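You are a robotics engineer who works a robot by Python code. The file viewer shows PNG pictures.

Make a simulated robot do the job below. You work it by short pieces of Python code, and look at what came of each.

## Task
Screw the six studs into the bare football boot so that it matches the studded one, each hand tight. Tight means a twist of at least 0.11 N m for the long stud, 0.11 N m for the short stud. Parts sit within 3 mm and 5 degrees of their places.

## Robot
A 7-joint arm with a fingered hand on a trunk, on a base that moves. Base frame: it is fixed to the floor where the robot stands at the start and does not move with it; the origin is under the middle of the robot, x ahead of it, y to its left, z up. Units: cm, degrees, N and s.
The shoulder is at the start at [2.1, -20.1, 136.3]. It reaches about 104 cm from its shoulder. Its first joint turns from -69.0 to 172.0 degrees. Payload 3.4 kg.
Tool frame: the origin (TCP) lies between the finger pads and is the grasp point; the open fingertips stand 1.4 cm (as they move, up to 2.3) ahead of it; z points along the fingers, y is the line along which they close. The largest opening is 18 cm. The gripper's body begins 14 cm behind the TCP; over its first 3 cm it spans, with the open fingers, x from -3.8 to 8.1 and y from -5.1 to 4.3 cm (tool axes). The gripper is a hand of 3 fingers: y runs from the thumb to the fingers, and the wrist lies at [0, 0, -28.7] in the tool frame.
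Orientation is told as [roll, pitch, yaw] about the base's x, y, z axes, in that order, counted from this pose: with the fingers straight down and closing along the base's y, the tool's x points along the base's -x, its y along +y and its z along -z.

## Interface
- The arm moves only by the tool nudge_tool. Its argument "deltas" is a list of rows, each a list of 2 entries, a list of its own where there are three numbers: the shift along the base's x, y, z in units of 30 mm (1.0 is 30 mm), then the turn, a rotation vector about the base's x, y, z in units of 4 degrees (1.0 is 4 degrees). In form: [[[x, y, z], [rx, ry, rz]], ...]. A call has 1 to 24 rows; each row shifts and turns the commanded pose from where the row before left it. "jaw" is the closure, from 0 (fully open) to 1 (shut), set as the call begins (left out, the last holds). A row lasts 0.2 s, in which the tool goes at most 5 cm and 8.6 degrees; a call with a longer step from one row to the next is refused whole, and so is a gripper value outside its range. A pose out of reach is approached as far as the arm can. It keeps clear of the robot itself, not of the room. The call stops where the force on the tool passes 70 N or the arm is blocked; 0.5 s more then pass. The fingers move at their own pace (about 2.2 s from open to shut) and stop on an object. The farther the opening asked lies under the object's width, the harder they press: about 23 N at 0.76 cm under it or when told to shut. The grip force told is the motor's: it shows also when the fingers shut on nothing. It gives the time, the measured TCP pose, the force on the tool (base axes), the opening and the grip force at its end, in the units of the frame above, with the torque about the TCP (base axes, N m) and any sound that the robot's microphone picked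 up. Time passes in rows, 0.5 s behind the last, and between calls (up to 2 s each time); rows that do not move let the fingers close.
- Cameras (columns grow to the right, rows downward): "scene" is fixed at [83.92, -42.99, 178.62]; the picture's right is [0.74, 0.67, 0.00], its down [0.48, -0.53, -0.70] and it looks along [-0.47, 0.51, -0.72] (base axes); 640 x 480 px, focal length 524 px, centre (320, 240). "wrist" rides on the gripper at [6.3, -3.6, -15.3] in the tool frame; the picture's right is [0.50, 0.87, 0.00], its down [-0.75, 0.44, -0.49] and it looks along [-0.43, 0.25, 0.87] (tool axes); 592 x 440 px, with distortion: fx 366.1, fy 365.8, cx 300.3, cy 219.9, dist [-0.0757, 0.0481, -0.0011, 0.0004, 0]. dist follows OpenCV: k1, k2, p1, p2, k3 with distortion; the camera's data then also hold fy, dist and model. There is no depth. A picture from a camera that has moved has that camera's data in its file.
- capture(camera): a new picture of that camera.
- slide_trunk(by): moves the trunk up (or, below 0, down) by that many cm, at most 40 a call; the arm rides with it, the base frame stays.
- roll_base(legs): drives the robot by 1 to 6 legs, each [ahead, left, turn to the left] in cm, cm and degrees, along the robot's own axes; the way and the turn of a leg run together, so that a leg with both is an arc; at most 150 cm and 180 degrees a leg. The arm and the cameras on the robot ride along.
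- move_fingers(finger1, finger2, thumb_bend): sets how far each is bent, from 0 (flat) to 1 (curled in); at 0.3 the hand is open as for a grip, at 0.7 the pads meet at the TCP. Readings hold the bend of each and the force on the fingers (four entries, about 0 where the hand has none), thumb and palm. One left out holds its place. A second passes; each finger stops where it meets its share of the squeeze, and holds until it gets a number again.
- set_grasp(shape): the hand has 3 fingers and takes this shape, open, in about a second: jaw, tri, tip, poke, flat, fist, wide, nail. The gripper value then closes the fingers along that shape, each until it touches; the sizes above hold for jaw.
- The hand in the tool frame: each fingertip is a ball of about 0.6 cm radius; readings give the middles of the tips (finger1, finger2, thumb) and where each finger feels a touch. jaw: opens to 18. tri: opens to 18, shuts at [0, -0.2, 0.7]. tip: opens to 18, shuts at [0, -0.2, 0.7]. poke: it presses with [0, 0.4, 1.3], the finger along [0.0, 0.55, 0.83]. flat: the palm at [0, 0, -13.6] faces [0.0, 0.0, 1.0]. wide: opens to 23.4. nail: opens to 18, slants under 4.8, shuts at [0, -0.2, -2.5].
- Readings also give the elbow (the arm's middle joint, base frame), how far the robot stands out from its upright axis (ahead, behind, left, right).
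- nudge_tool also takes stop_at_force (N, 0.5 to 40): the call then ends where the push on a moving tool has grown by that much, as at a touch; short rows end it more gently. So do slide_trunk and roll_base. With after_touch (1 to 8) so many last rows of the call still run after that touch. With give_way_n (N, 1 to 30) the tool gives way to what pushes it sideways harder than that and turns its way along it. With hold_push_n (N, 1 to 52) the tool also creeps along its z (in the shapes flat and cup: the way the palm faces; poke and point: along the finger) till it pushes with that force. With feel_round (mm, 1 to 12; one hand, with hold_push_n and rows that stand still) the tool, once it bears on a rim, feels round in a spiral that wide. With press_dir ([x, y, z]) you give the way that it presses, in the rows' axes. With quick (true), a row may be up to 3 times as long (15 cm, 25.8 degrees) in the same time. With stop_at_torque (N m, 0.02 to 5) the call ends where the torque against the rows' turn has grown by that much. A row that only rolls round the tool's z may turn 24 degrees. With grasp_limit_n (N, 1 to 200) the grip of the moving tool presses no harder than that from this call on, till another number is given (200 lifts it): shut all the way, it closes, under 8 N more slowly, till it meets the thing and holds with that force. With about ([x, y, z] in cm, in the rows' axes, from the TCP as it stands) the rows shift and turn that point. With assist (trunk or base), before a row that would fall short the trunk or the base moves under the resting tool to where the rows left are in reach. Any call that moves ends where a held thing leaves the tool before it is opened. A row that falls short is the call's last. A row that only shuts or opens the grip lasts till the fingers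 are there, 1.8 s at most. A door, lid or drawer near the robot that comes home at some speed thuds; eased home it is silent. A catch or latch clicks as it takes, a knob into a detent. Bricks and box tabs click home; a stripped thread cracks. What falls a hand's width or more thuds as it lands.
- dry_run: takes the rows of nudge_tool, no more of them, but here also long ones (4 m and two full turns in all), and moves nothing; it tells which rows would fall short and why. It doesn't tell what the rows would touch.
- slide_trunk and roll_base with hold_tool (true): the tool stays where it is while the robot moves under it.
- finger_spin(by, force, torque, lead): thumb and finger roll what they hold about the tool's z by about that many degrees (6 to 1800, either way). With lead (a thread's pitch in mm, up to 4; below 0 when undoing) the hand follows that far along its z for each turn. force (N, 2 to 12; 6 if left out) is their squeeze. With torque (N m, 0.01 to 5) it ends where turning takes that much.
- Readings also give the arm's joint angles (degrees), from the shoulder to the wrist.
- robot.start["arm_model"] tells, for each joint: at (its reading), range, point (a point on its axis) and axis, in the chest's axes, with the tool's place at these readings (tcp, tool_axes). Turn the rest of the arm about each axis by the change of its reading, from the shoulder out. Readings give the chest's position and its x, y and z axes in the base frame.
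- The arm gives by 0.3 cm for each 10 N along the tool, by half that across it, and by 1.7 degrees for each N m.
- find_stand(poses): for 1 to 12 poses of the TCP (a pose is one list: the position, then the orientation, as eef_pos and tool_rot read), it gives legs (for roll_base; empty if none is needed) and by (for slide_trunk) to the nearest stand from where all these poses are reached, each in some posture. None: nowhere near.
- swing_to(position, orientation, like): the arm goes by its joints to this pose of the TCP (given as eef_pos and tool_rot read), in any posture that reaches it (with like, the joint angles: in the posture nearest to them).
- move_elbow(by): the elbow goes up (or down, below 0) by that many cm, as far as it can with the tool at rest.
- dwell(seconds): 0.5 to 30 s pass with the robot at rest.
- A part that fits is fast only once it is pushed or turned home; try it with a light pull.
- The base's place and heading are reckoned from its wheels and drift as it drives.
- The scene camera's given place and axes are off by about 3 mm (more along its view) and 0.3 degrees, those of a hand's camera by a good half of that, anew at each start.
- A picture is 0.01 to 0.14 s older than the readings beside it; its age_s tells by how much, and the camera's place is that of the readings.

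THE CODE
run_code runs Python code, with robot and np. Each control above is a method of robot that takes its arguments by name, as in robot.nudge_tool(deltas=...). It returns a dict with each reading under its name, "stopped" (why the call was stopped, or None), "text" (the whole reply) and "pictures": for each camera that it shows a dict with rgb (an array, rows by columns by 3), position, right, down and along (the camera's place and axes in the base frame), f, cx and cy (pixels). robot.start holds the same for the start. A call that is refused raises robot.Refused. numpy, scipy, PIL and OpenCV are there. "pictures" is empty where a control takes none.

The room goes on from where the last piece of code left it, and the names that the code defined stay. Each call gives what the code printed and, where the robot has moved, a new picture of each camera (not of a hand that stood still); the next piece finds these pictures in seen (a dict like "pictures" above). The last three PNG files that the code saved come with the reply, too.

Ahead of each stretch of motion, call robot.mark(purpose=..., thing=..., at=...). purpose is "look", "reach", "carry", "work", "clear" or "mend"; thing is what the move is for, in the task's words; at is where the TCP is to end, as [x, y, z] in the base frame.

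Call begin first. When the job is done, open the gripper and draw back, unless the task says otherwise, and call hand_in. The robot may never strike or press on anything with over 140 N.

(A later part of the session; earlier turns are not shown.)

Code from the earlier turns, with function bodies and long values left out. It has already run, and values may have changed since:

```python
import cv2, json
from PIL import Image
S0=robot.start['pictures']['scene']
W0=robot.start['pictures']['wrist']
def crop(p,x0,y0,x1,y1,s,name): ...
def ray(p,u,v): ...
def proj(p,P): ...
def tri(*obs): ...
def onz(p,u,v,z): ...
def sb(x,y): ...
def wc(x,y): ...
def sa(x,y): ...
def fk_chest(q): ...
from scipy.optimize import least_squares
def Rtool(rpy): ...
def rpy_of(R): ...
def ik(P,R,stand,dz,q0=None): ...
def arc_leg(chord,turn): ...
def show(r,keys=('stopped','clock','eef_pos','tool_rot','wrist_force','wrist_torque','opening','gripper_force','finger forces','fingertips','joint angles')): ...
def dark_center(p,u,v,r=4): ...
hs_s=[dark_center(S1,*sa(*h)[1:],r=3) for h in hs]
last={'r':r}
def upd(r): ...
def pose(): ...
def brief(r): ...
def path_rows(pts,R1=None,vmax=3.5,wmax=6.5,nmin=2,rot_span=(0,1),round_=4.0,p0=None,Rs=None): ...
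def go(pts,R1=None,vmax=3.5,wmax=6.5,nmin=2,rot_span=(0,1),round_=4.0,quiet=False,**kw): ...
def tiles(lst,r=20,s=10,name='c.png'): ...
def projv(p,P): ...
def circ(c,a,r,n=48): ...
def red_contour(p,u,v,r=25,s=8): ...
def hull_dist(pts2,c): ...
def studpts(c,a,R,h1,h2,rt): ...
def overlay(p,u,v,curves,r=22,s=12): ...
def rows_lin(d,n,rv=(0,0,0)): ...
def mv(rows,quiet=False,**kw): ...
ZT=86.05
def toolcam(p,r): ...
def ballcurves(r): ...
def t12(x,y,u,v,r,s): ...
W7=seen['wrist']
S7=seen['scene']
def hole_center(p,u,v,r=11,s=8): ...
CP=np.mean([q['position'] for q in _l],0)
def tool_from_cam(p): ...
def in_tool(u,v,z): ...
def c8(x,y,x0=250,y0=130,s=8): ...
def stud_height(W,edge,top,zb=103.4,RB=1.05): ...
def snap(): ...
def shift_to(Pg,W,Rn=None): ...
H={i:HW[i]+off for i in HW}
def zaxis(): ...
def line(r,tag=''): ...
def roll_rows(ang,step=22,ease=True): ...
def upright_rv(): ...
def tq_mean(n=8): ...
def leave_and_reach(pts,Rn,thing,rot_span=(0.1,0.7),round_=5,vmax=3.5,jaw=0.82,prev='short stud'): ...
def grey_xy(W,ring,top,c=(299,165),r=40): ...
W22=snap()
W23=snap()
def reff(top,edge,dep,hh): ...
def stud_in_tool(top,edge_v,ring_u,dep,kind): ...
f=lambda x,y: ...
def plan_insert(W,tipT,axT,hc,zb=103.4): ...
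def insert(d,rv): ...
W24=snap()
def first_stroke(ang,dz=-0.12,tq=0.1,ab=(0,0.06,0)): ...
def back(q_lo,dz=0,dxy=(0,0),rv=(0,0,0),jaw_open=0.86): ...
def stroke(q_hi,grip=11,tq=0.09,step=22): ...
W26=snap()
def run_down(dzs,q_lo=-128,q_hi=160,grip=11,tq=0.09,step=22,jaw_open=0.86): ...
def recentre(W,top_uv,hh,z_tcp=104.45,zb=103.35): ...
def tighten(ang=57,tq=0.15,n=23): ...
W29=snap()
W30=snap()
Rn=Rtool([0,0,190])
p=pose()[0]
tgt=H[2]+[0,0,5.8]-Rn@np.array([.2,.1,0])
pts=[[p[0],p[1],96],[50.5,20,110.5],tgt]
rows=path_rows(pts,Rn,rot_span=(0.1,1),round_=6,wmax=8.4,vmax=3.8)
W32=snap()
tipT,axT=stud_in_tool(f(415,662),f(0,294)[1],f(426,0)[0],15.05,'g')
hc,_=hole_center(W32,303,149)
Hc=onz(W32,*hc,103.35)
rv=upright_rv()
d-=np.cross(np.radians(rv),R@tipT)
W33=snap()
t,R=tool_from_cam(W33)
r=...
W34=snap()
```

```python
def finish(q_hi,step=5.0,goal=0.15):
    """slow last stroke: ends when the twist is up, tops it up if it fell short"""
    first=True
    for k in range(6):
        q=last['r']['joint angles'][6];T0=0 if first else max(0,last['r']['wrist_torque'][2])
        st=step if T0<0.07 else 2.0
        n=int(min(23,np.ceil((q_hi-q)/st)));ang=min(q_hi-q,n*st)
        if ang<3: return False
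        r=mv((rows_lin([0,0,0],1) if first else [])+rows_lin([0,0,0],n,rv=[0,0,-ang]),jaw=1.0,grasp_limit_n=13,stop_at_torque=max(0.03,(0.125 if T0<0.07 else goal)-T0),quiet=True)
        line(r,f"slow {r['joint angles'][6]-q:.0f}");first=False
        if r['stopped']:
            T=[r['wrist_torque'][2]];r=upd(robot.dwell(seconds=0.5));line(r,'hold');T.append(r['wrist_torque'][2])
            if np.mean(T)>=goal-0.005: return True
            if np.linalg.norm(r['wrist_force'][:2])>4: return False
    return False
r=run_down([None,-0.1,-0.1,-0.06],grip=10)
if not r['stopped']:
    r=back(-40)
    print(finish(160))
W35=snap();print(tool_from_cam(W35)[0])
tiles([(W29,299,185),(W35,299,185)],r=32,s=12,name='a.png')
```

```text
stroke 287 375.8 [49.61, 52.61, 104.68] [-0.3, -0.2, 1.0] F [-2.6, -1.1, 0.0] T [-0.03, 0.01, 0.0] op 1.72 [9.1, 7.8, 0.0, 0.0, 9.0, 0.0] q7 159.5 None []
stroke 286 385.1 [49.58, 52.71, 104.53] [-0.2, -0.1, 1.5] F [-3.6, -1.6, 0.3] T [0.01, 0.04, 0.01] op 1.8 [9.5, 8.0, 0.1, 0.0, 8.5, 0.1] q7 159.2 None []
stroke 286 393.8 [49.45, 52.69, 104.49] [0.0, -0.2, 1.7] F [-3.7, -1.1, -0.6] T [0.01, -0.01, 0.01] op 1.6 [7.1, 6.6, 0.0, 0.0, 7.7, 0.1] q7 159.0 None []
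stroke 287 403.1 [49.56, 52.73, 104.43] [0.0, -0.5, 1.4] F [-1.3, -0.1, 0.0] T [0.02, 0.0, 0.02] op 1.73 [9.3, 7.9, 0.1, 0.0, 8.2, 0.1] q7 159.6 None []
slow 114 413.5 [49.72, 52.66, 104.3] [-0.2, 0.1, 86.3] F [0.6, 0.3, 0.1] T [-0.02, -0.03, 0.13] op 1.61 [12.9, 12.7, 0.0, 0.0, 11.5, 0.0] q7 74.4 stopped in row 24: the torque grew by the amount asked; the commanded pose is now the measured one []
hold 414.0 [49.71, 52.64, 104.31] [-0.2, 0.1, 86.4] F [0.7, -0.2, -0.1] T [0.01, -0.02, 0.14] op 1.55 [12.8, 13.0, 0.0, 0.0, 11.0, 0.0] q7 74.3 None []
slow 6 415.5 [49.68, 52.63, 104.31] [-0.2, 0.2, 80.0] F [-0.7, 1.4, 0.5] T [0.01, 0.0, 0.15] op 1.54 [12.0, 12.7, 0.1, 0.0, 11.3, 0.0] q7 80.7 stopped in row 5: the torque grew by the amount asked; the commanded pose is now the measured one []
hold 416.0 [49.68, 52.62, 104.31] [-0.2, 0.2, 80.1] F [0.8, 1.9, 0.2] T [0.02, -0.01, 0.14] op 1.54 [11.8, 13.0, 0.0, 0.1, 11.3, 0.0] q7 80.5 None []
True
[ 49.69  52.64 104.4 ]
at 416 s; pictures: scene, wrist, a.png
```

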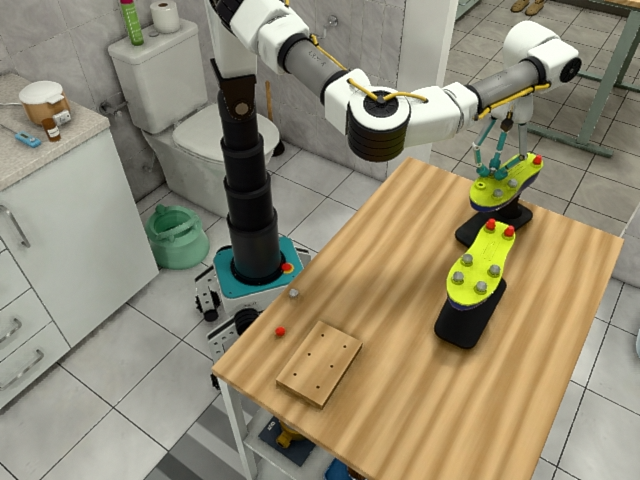

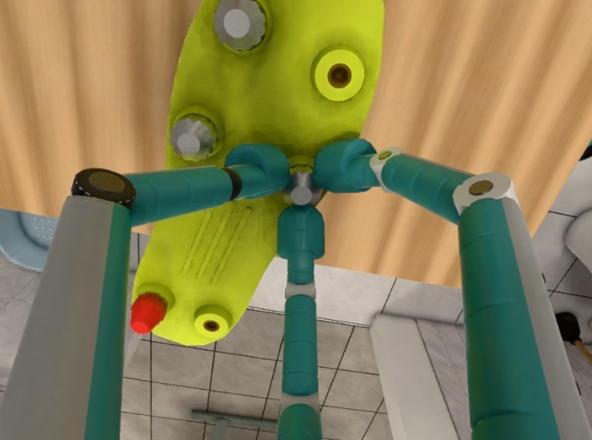

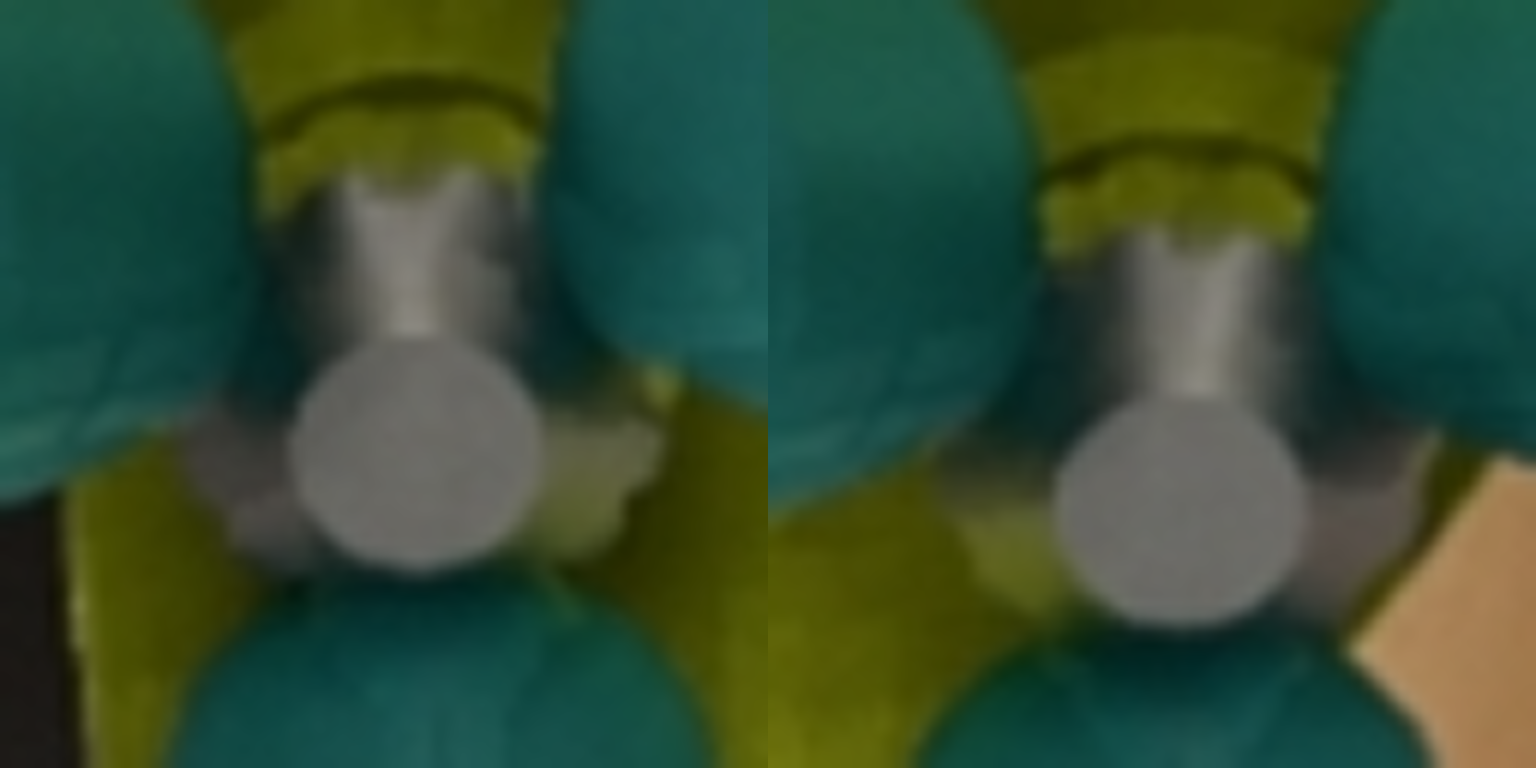

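```python
r=mv(rows_lin([0,0,0],8,rv=[0,0,-12]),stop_at_torque=0.04,quiet=True);line(r)
r=upd(robot.dwell(seconds=0.5));line(r)
```

```text
418.1 [49.72, 52.53, 104.4] [-0.2, 0.4, 73.3] F [-1.2, 1.1, 0.8] T [0.02, 0.05, 0.19] op 1.53 [12.7, 13.6, 0.0, 0.0, 11.6, 0.0] q7 87.3 stopped in row 6: the torque grew by the amount asked; the commanded pose is now the measured one []
 418.6 [49.72, 52.53, 104.4] [-0.2, 0.4, 73.4] F [-2.2, 1.1, 0.5] T [0.0, -0.03, 0.19] op 1.52 [12.8, 13.6, 0.0, 0.0, 11.3, 0.0] q7 87.2 None []
at 419 s; pictures: scene, wrist
```

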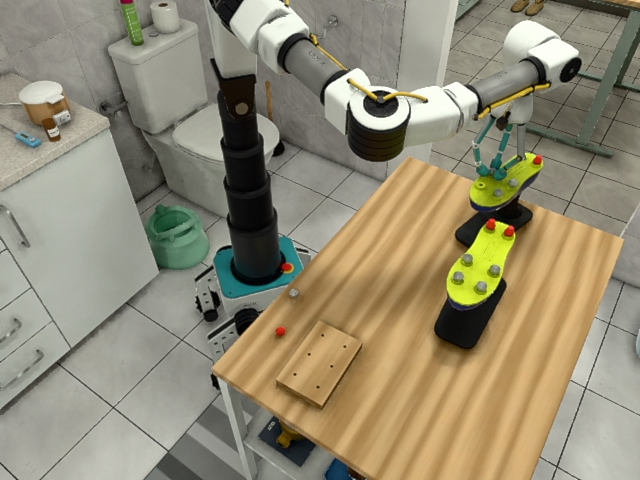

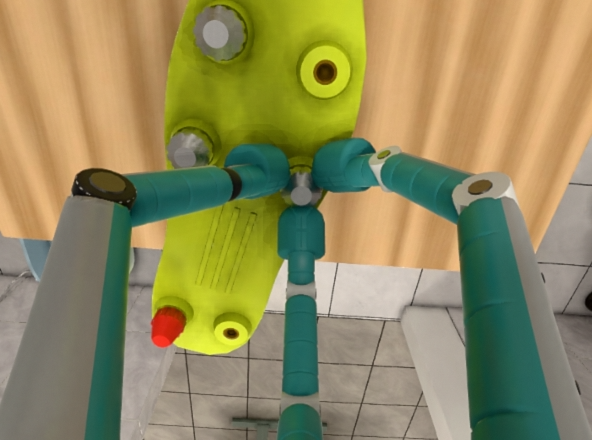

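```python
def axis_of(tilt,az):
    t,a=np.radians([tilt,az]);return np.array([np.sin(t)*np.cos(a),np.sin(t)*np.sin(a),np.cos(t)])
def rest_pose(x,y,tilt,az,R=0.95):
    a=axis_of(tilt,az);return np.array([x,y,ZT+R*np.sin(np.radians(tilt))]),a
obsR=[(S0,red_contour(S0,280,331,12)),(W0,red_contour(W0,467,161,13)),(W30,red_contour(W30,229,402,22))]
def fR(x):
    c,a=rest_pose(*x[:4]);res=[]
    for i,(p,cn) in enumerate(obsR):
        o=x[4+2*i:6+2*i] if i<2 else np.zeros(2)
        res.append(hull_dist(projv(p,studpts(c,a,.94,.8,1.85,.48))+o,cn[::6]))
    return np.concatenate(res)
s=least_squares(fR,[35.9,-2.5,40,-80,0,0,0,0]);print(s.x,np.std(s.fun));xR=s.x
c,a=rest_pose(*xR[:4]);print(c,a)
Image.fromarray(np.hstack([overlay(W30,229,402,[studpts(c,a,.94,.8,1.85,.48)],r=22,s=12),overlay(W0,467,161,[studpts(c,a,.94,.8,1.85,.48)],r=11,s=24),overlay(S0,280,331,[studpts(c,a,.94,.8,1.85,.48)],r=11,s=24)])).save('a.png')
gA=[30.9,6.3,86.85]
lst=[(p,*proj(p,gA)) for p in (S0,W0,W32,W33,W23)];print([np.round(l[1:],1) for l in lst])
tiles(lst,r=12,s=15,name='b.png')
```

```text
[ 35.75  -2.54  37.3  -73.86   0.82  -0.63  -1.26   0.36] 0.4017500248850082
[35.75 -2.54 86.63] [ 0.17 -0.58  0.8 ]
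[array([292.6, 293.9]), array([528.4, 163.1]), array([449.9, 378.7]), array([456.2, 403.9]), array([580. , 319.7])]
at 419 s; pictures: a.png, b.png
```

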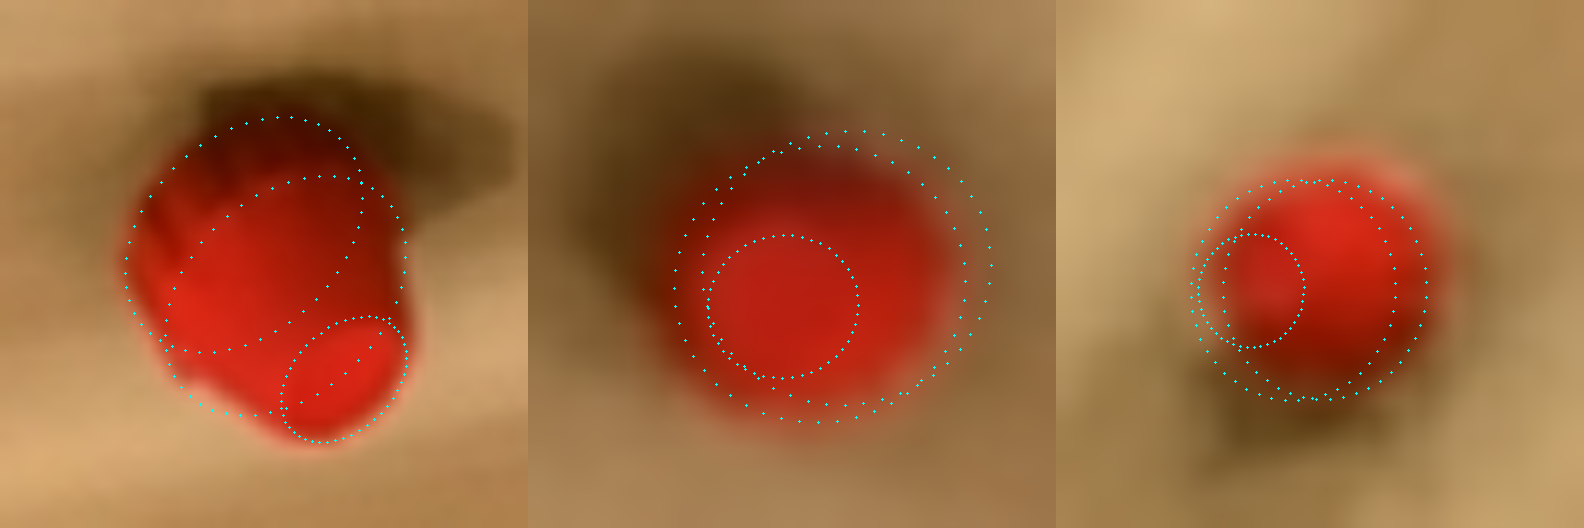

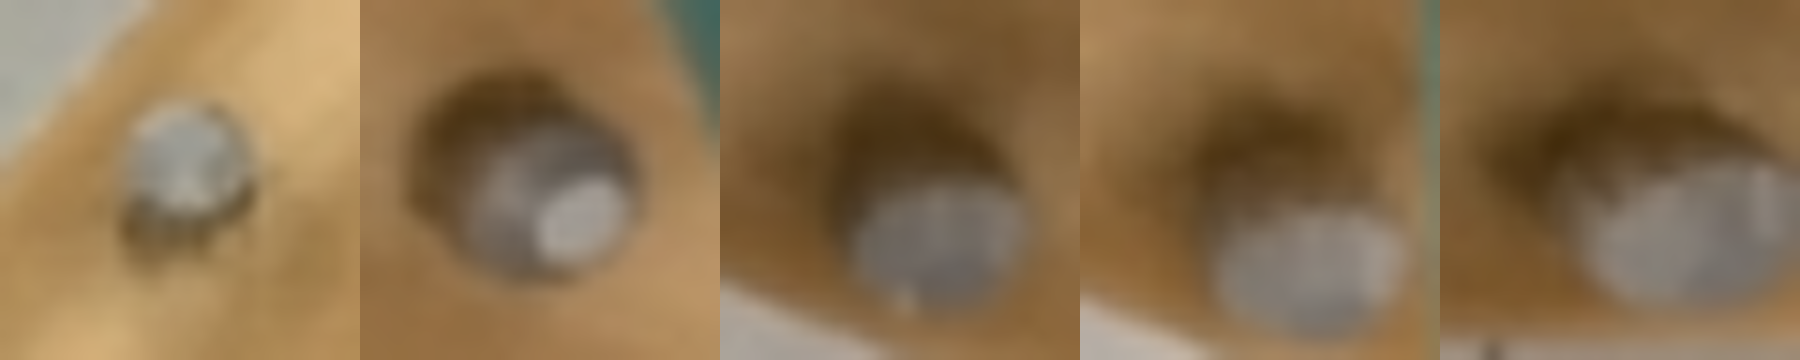

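```python
print(tri((W0,*t12(580-360,222,528.4//1,163,12,15)),(W32,*t12(950-720,285,450,379,12,15)),(W33,*t12(1330-1080,315,456,404,12,15))))
ims=[]
for p in (S0,W0,W32,W33,W23,W30):
    uv=proj(p,[30.9,6.2,87.3]);ims.append(overlay(p,*uv,[studpts([30.9,6.1,ZT+.72],[0,0,1],.94,.8,1.45,.48)],r=14,s=15))
Image.fromarray(np.vstack([np.hstack(ims[:3]),np.hstack(ims[3:])])).save('a.png')
```

```text
(array([30.91,  6.03, 88.03]), [0.144, 0.115, 0.1])
Traceback (most recent call last):
  File "code65", line 6, in <module>
    Image.fromarray(np.vstack([np.hstack(ims[:3]),np.hstack(ims[3:])])).save('a.png')
                                                  ~~~~~~~~~^^^^^^^^^
ValueError: all the input array dimensions except for the concatenation axis must match exactly, but along dimension 0, the array at index 0 has size 420 and the array at index 2 has size 360
at 419 s; pictures: none, as the robot has not moved
```

```python
Image.fromarray(np.vstack([np.hstack(ims[:3]),np.hstack(ims[3:5]+[cv2.resize(ims[5],(420,420))])])).save('a.png')
```

```text
at 419 s; pictures: a.png
```

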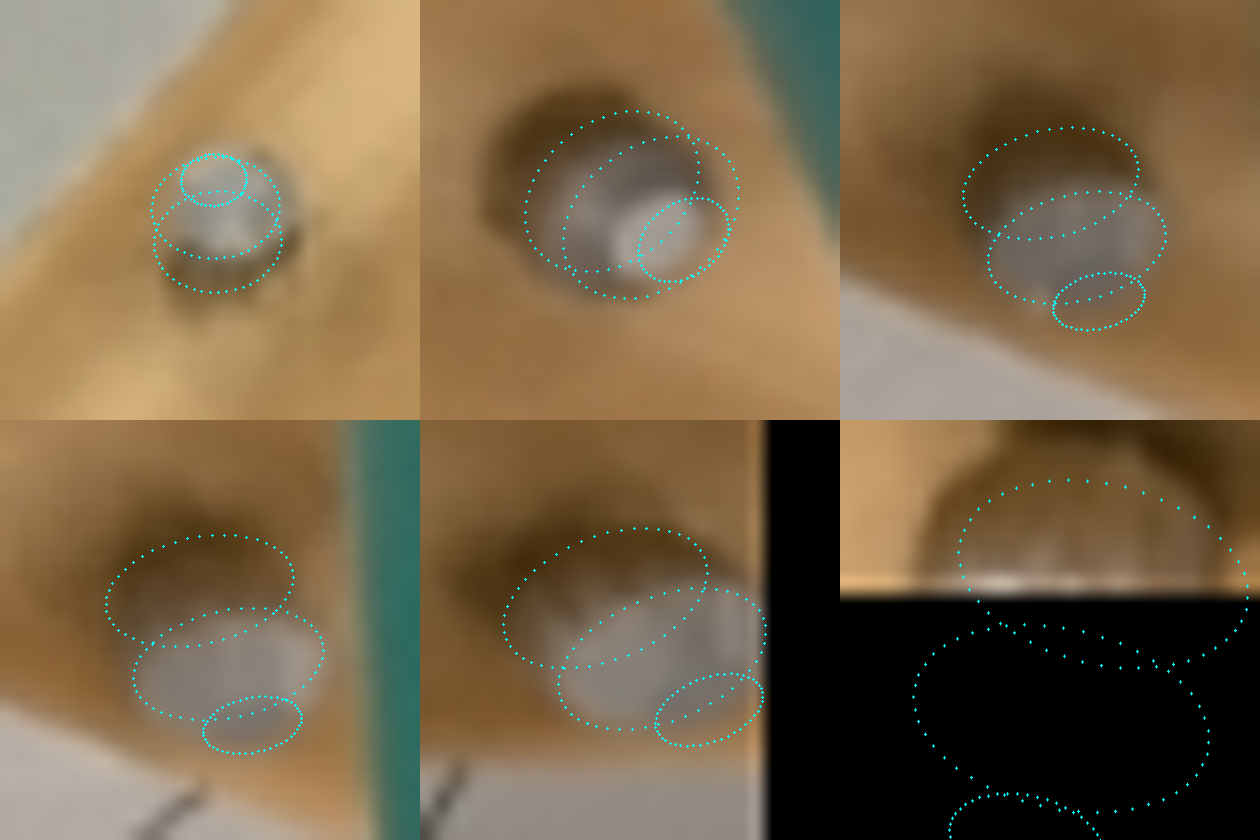

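```python
Rn=Rtool([0,0,215]);p=pose()[0]
pts=[[p[0],p[1],110.5],[42,33,109],[31,6.1,98],[31,6.1,91.3]]
rows=path_rows(pts,Rn,rot_span=(0.04,0.97),round_=6,vmax=3.5,wmax=8.4)
print(len(rows),robot.dry_run(deltas=rows)['text'])
print(max(np.linalg.norm(a[1])*4 for a in rows))
```

```text
21 every row is in reach
fingertips at the last pose, as now bent (base frame): [[32.3, 6.2, 90.6], [30.5, 4.8, 90.6], [30.3, 7.1, 90.6]]
8.185894656213328
at 419 s; pictures: scene, wrist
```

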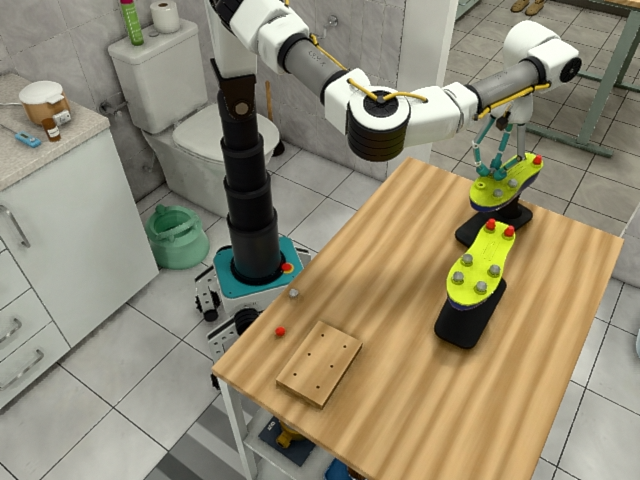

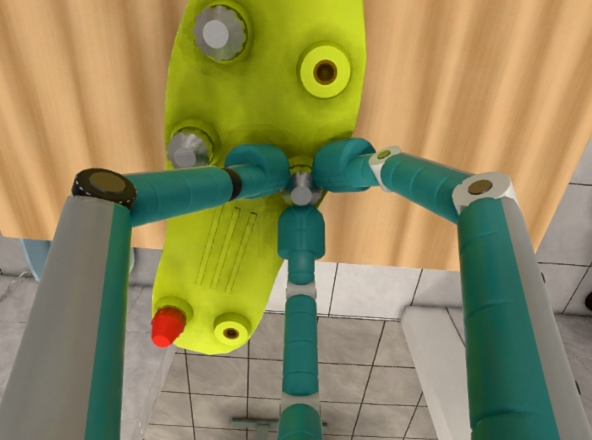

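```python
robot.mark(purpose='reach',thing='short stud',at=pts[-1])
r=mv(rows_lin([0,0,0],1)+rows,jaw=0.82)
W36=snap();print(tool_from_cam(W36)[0],rpy_of(tool_from_cam(W36)[1]))
tiles([(W36,299,165)],r=40,s=12,name='a.png')
uv=proj(W36,c+a*.8);print(uv)
Image.fromarray(overlay(W36,*uv,[studpts(c,a,.94,.8,1.85,.48)],r=28,s=14)).save('b.png')
```

```text
stopped: None
clock: 425.1 | eef_pos: [30.95, 6.23, 91.39] | tool_rot: [0.0, 0.1, -145.4] | wrist_force: [-0.4, 0.1, 0.6] | wrist_torque: [0.02, 0.02, -0.01] | opening: 3.3 | gripper_force: 0.0 | finger forces: [0.0, 0.0, 0.1, 0.0, 0.0, 0.1] | fingertips: [[1.86, 1.09, 0.67], [-2.05, 1.2, 0.63], [-0.06, -2.17, 0.7]] | joint angles: [51.6, 133.6, -117.6, 120.1, -90.1, 29.2, -84.0]
   > joints allow a turn about the tool's z of: [250.0, -90.0]
[30.81  6.16 91.4 ] [   0.18    0.08 -145.43]
[428.79 250.88]
at 425 s; pictures: scene, wrist, a.png, b.png
```

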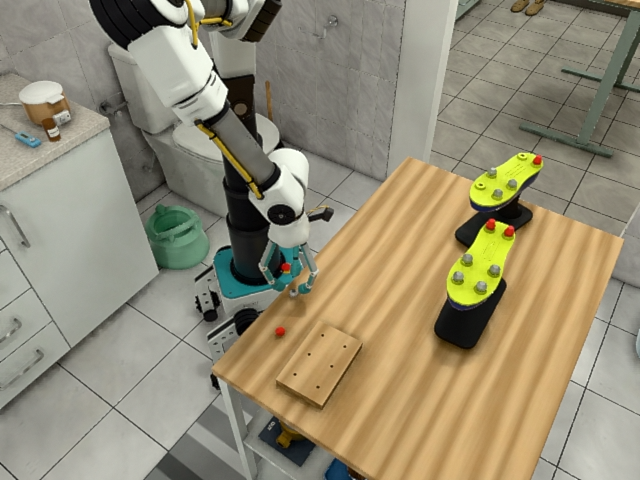

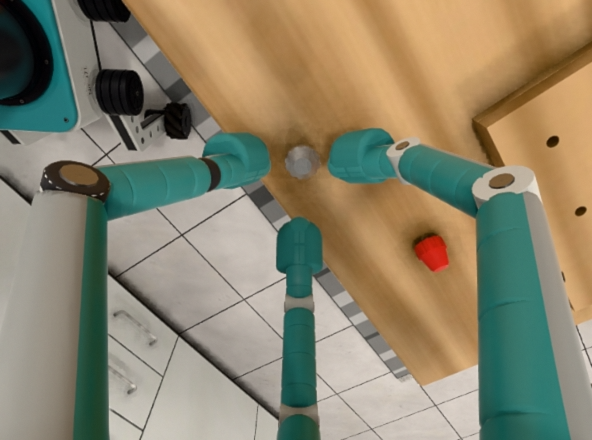

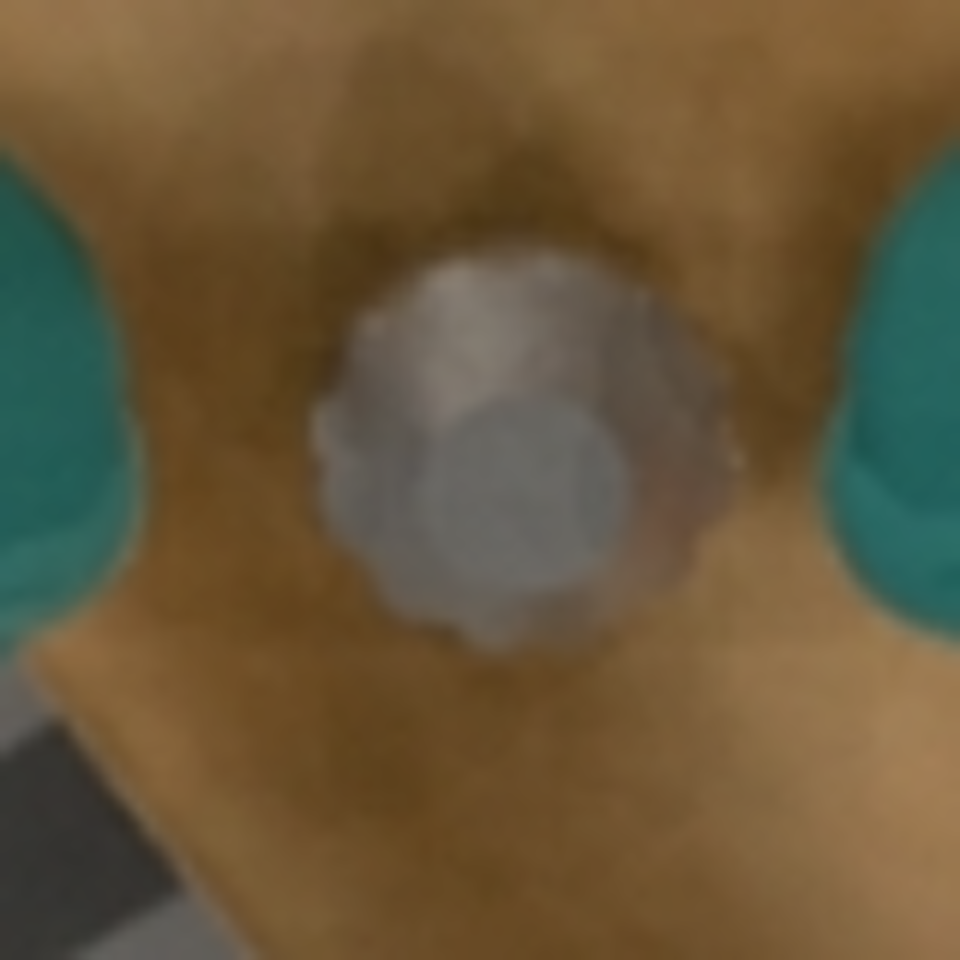

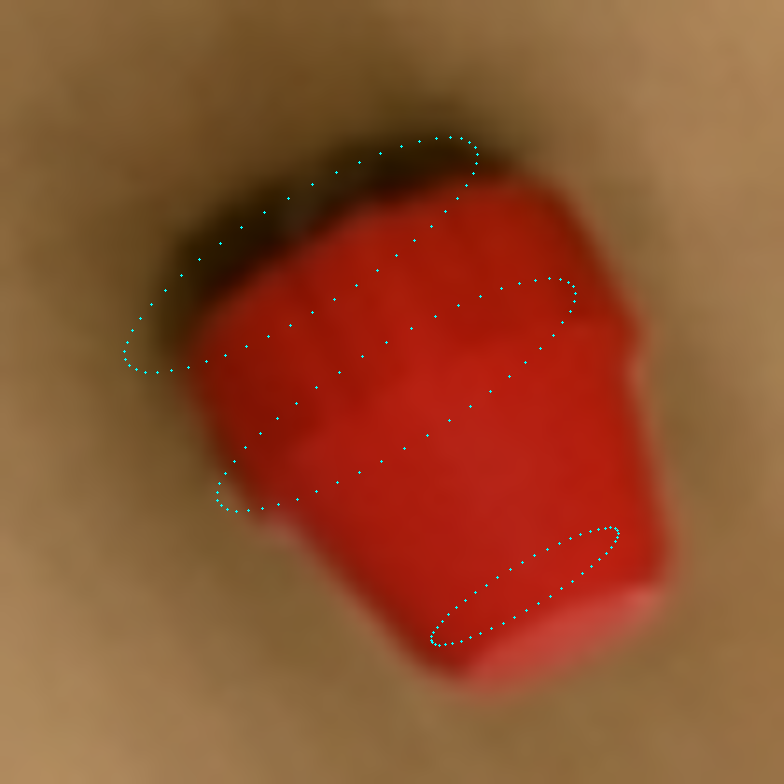

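```python
GC=np.array([0.17,0.08,0.72])
Pg=grey_xy(W36,(526,447),(523,495))+[0,0,0.05]
d=shift_to(Pg,W36);print(d)
robot.mark(purpose='reach',thing='short stud',at=list(map(float,pose()[0]+d)))
p=pose()[0]
r=go([p+[d[0],d[1],-1.5],p+d],vmax=1.0,round_=0.7,quiet=True,jaw=0.84)
W37=snap();print(tool_from_cam(W37)[0],r['eef_pos'],r['opening'],r['finger forces'],shift_to(Pg,W37))
tiles([(W22,299,185),(W37,299,185)],r=32,s=12,name='a.png')
```

```text
[31.13  6.12 87.57] [31.12  6.15 88.22]
[ 0.12 -0.06 -3.4 ]
[30.85  6.09 87.88] [31.14, 6.1, 88.06] 2.82 [0.0, 0.0, 0.0, 0.0, 0.1, 0.1] [0.09 0.02 0.12]
at 427 s; pictures: scene, wrist, a.png
```

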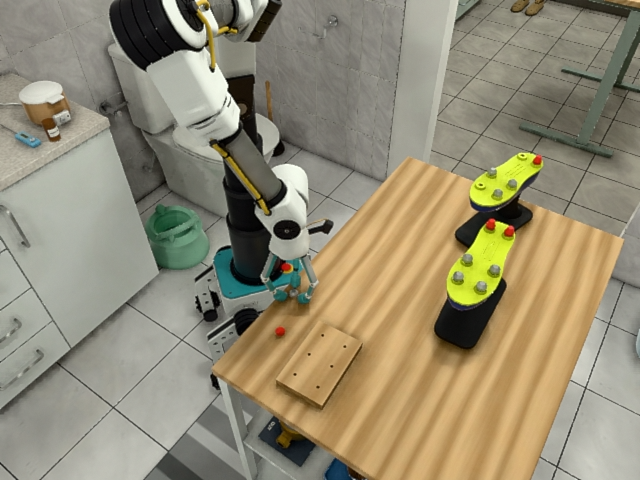

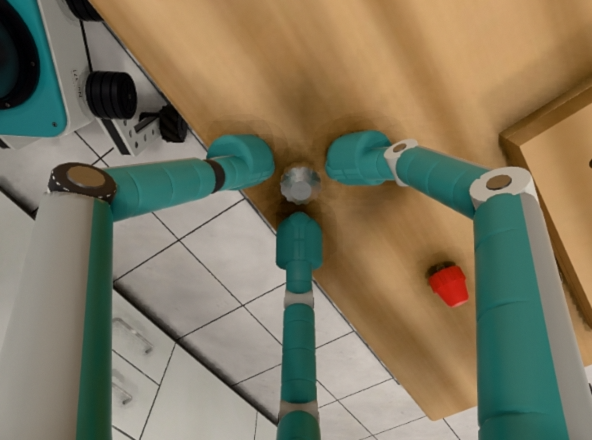

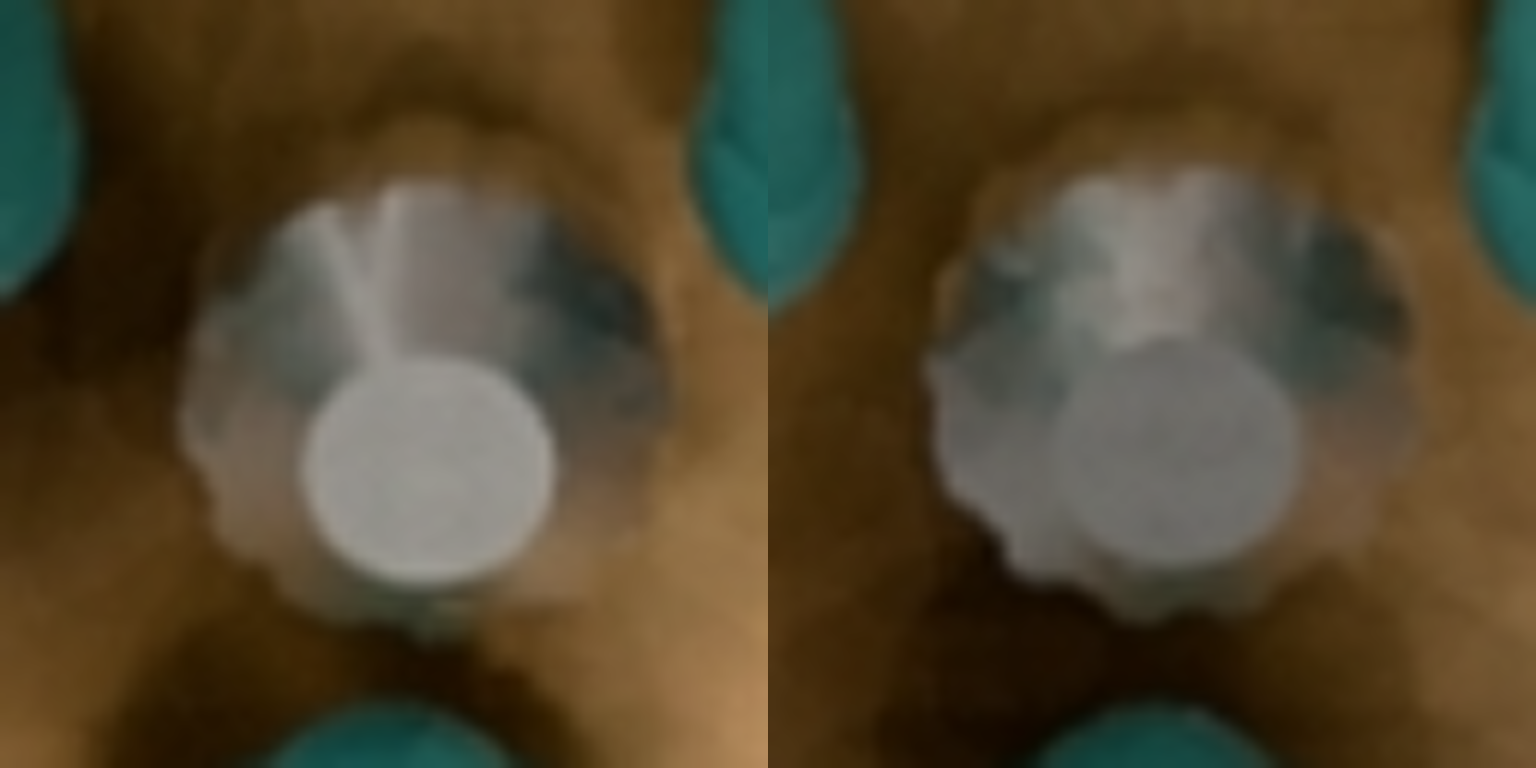

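```python
t,R=tool_from_cam(W37)
d=R@(in_tool(*t12(407,452,299,185,32,12),CP[2]+15.03)-in_tool(*t12(415,488,299,185,32,12),CP[2]+15.03));d[2]=0.0;print(d)
r=mv(rows_lin(d,1),quiet=True)
Wa=snap()
r=mv(rows_lin([0,0,0],1),jaw=1.0,grasp_limit_n=7,quiet=True);line(r,'grip')
Wg=snap()
tiles([(Wa,299,185),(Wg,299,185)],r=32,s=12,name='b.png')
assert 1.3<r['opening']<1.9 and min(np.array(r['finger forces'])[[0,1,4]])>2
H[0]=np.array([49.72,47.45,103.4])
Rn=Rtool([0,0,184]);p=pose()[0]
tgt=H[0]+[0,0,5.8]-Rn@np.array([.2,.05,0])
pts=[[p[0],p[1],95],[43,32,110.5],tgt]
rows=path_rows(pts,Rn,rot_span=(0.1,1),round_=6,wmax=8.4,vmax=3.6)
t_=robot.dry_run(deltas=rows)['text'];print(len(rows),t_);assert t_.startswith('every')
robot.mark(purpose='carry',thing='short stud',at=list(map(float,tgt)))
r=mv(rows)
W38=snap();print(tool_from_cam(W38)[0],rpy_of(tool_from_cam(W38)[1]))
tiles([(W38,299,175)],r=36,s=12,name='a.png')
```

```text
[0.04 0.15 0.  ]
grip 428.5 [31.05, 6.26, 87.8] [0.0, 0.2, -145.4] F [0.7, -0.3, -0.1] T [0.01, 0.03, 0.0] op 1.58 [6.4, 6.3, 0.0, 0.1, 5.7, 0.0] q7 -78.8 None []
18 every row is in reach
fingertips at the last pose, as now bent (base frame): [[50.9, 46.9, 108.6], [48.4, 46.8, 108.6], [49.5, 48.8, 108.6]]
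stopped: None
clock: 432.9 | eef_pos: [49.64, 47.76, 109.2] | tool_rot: [0.0, -0.1, -175.7] | wrist_force: [-0.2, -0.2, 0.0] | wrist_torque: [0.03, 0.0, 0.01] | opening: 1.58 | gripper_force: 7.3 | finger forces: [7.2, 6.8, 0.0, 0.0, 4.9, 0.0] | fingertips: [[1.37, 0.81, 0.72], [-1.04, 0.79, 0.69], [0.05, -1.21, 0.62]] | joint angles: [33.7, 75.2, -19.4, 92.0, -101.5, 104.9, -25.4]
   > touch: [[1.02, 0.55, 0.72], [-0.71, 0.61, 0.75], [0.11, -0.73, 0.64]]
   > joints allow a turn about the tool's z of: [190.0, -150.0]
[ 49.35  47.89 109.17] [  -0.1    -0.07 -175.77]
at 433 s; pictures: scene, wrist, b.png, a.png
```

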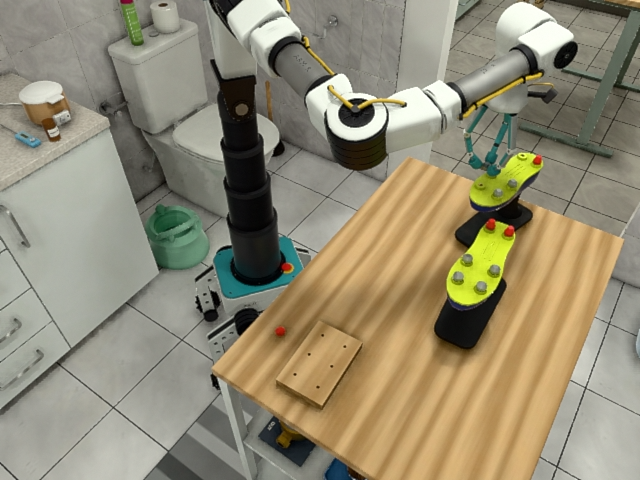

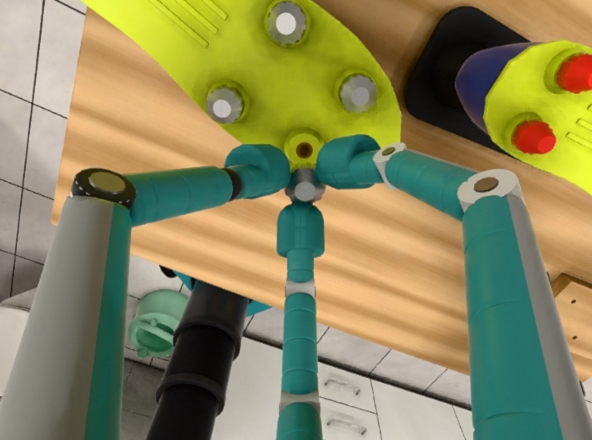

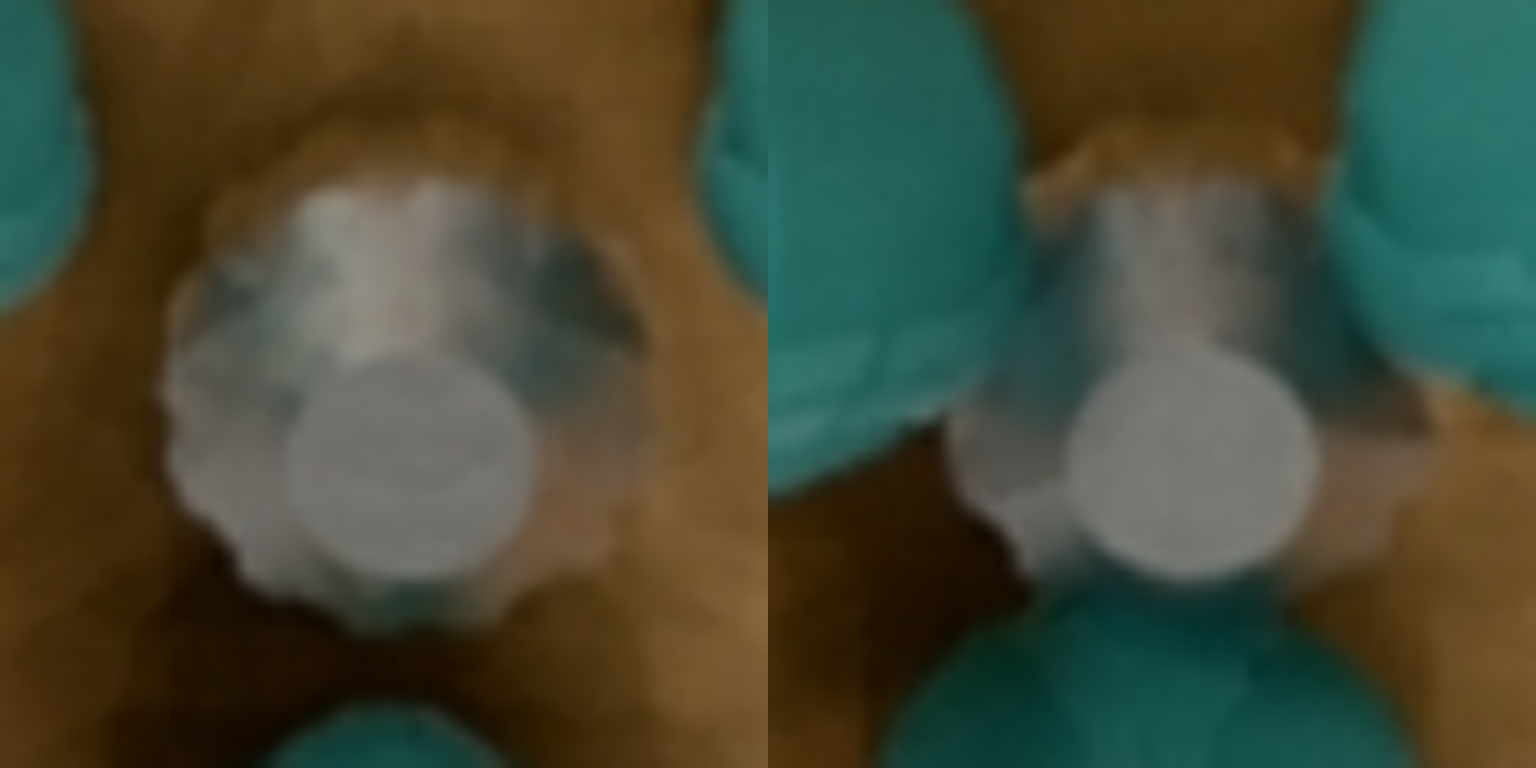

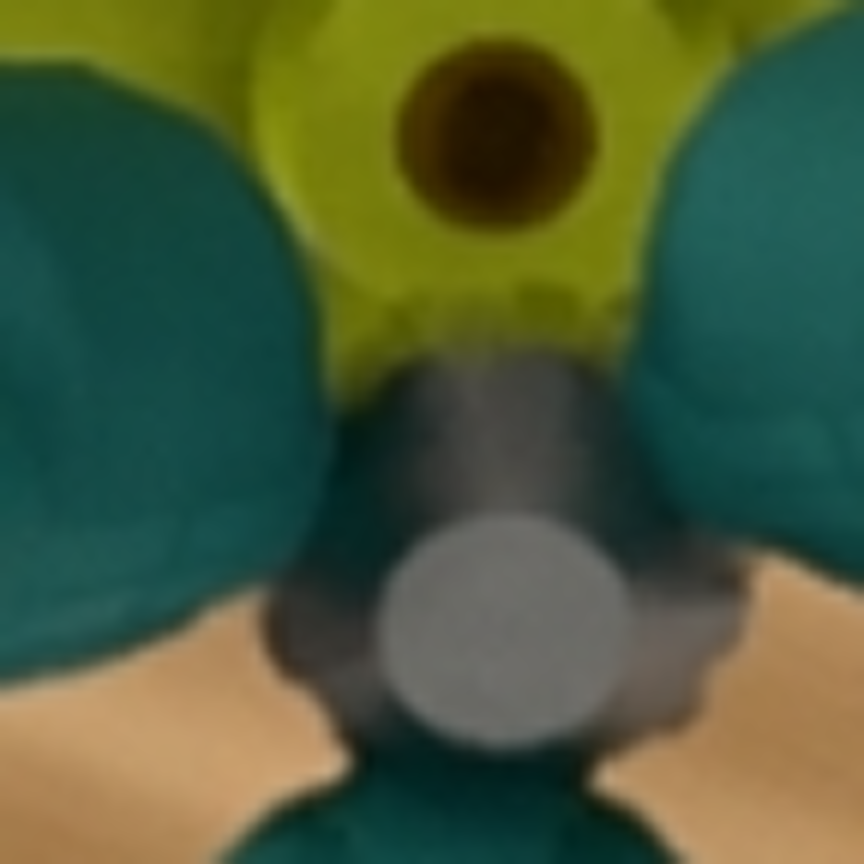

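```python
tipT,axT=stud_in_tool(f(505,630),f(0,278)[1],f(506,0)[0],15.0,'g');print(tipT,axT,np.degrees(np.arccos(axT[2])))
hc,_=hole_center(W38,304,150);print(hc)
t,R=tool_from_cam(W38);Hc=onz(W38,*hc,103.35);d=Hc-(t+R@tipT)
print(Hc,d)
robot.mark(purpose='carry',thing='short stud',at=list(map(float,pose()[0]+d-[0,0,.35])))
r=insert(d,np.zeros(3))
W39=snap();t,R=tool_from_cam(W39);print(t,rpy_of(R),'tip',t+R@tipT)
tiles([(W33,299,175),(W39,299,175)],r=36,s=12,name='a.png')
```

```text
[0.41 0.22 1.85] [0.   0.01 1.  ] 0.6103160385953053
[303.89 149.89]
[ 49.65  47.64 103.35] [-0.12 -0.06 -3.97]
in 437.1 [49.61, 47.62, 104.85] [0.1, 0.0, -175.7] F [0.7, 0.8, -0.2] T [0.04, 0.0, 0.03] op 1.69 [6.7, 4.9, 0.0, 0.0, 3.6, 0.0] q7 -25.4 stopped in row 16: the force on the tool changed by as much as was asked; the commanded pose now lies on the row's line, as far along as the tool got []
[ 49.35  47.77 104.79] [  -0.02    0.04 -175.89] tip [ 49.78  47.59 102.94]
at 437 s; pictures: scene, wrist, a.png
```

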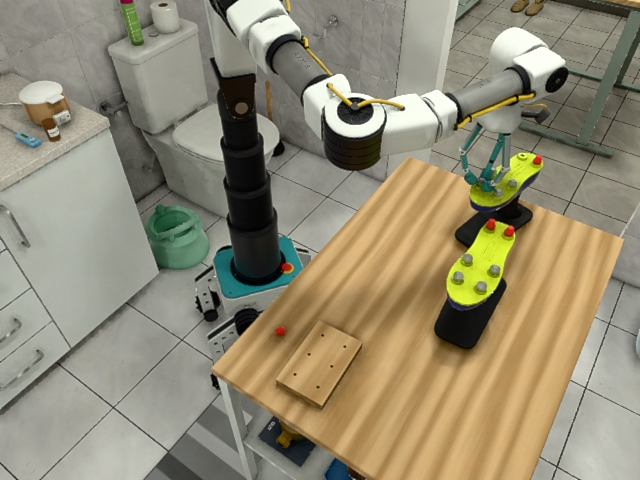

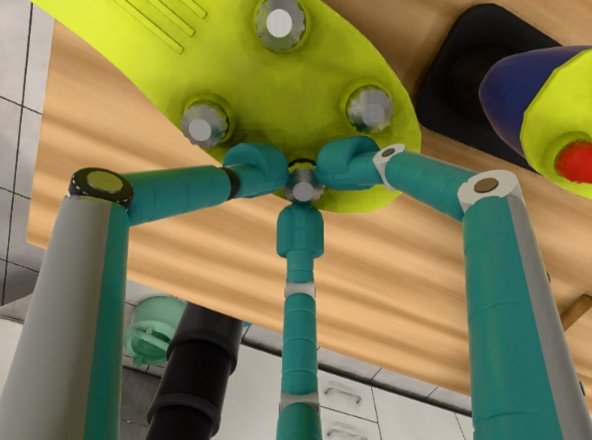

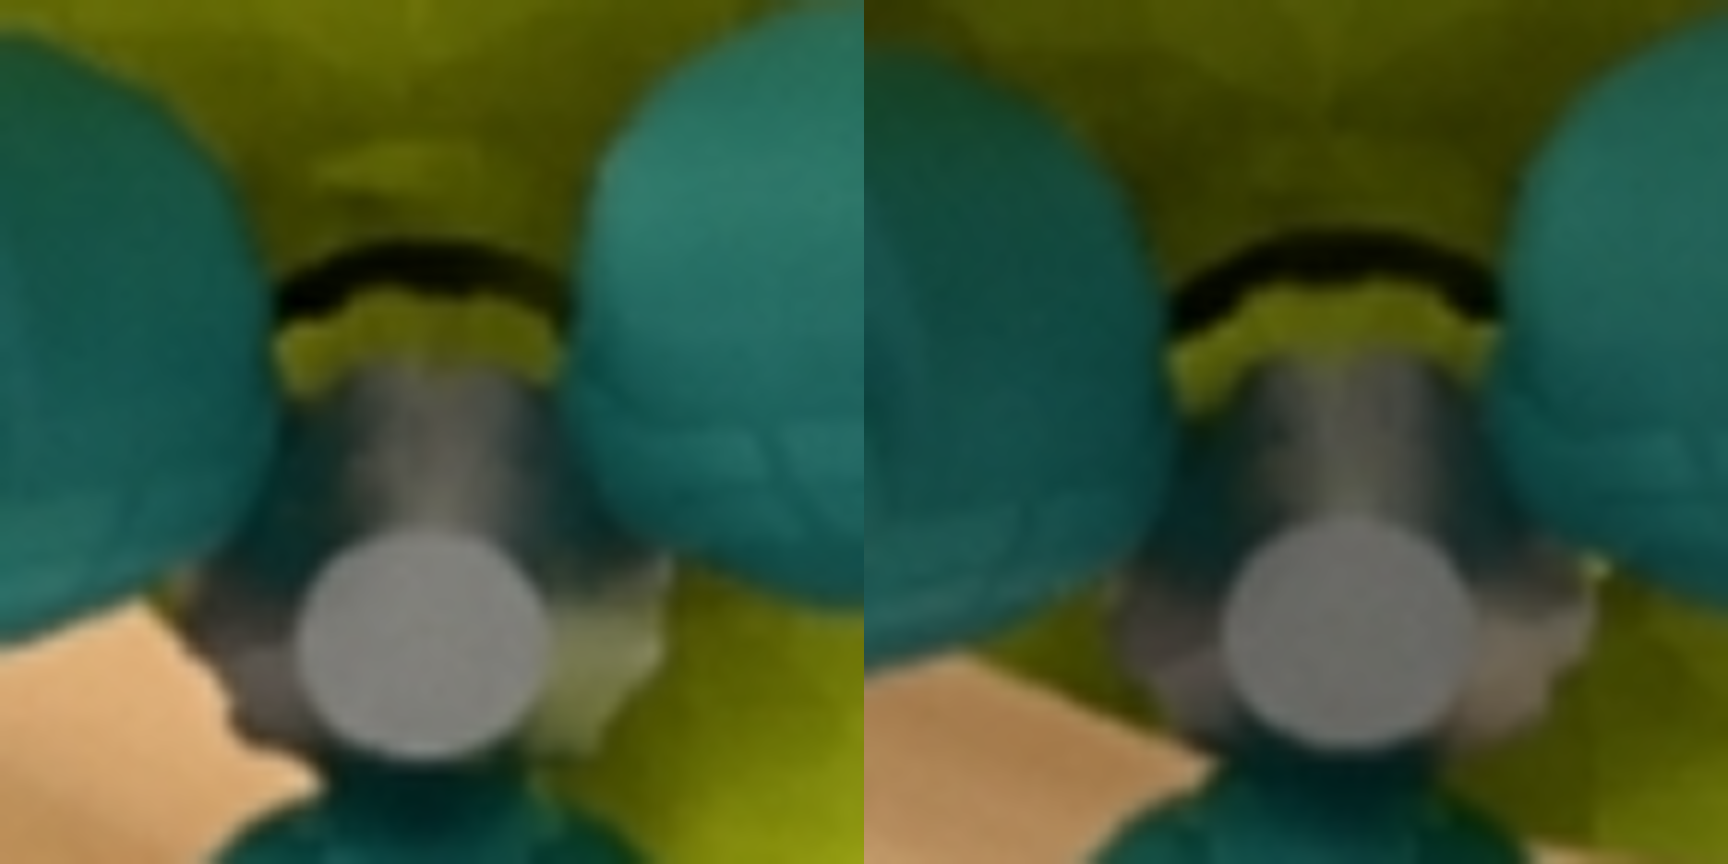

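```python
t7,R7=tool_from_cam(W7)
Sx=dict(S7);off=np.array(hs_s[5])-proj(S7,[55.12,63.04,103.4]);print(off)
X,e=tri((W7,386.5,152),(S7,510+253.5/14-.5-off[0],115+205.5/14-.5-off[1]));q=R7.T@(X-t7)-[.21,.03,0];print(q,e,np.hypot(*q[:2]))
# cup as a cylinder in finger1's plane: overlay on the wrist and scene pictures
def cup(fing_ang,rb,slant,rc,l0,l1,offs):
    a=np.radians(fing_ang);er=np.array([np.cos(a),np.sin(a),0]);s=np.radians(slant)
    ax=er*np.sin(s)-np.array([0,0,np.cos(s)]);n=er*np.cos(s)+np.array([0,0,np.sin(s)])
    b=np.array([.21,.03,.72])+er*rb
    return np.vstack([circ(b+n*offs+ax*l0,ax,rc*.85),circ(b+n*offs+ax*(l0+.4),ax,rc),circ(b+n*offs+ax*l1,ax,rc)])
C=[cup(a_,1.42,22,1.12,-.3,1.95,.55) for a_ in (30,150,270)]
print(np.hypot(*(C[0]-[.21,.03,0])[:,:2].T).max(),C[0][np.argmax(np.hypot(*C[0][:,:2].T))])
Cw=[t7+c_@R7.T for c_ in C]
Sx['cx']=S7['cx']+off[0];Sx['cy']=S7['cy']+off[1]
Image.fromarray(np.hstack([overlay(W7,300,200,Cw,r=85,s=5),overlay(Sx,540,145,Cw,r=25,s=17)])).save('a.png')
```

```text
[ 1.44 -0.24]
[ 3.86  1.48 -2.34] [0.038, 0.038] 4.1328373416637065
3.6985909284709018 [ 3.4   1.91 -0.46]
at 437 s; pictures: a.png
```

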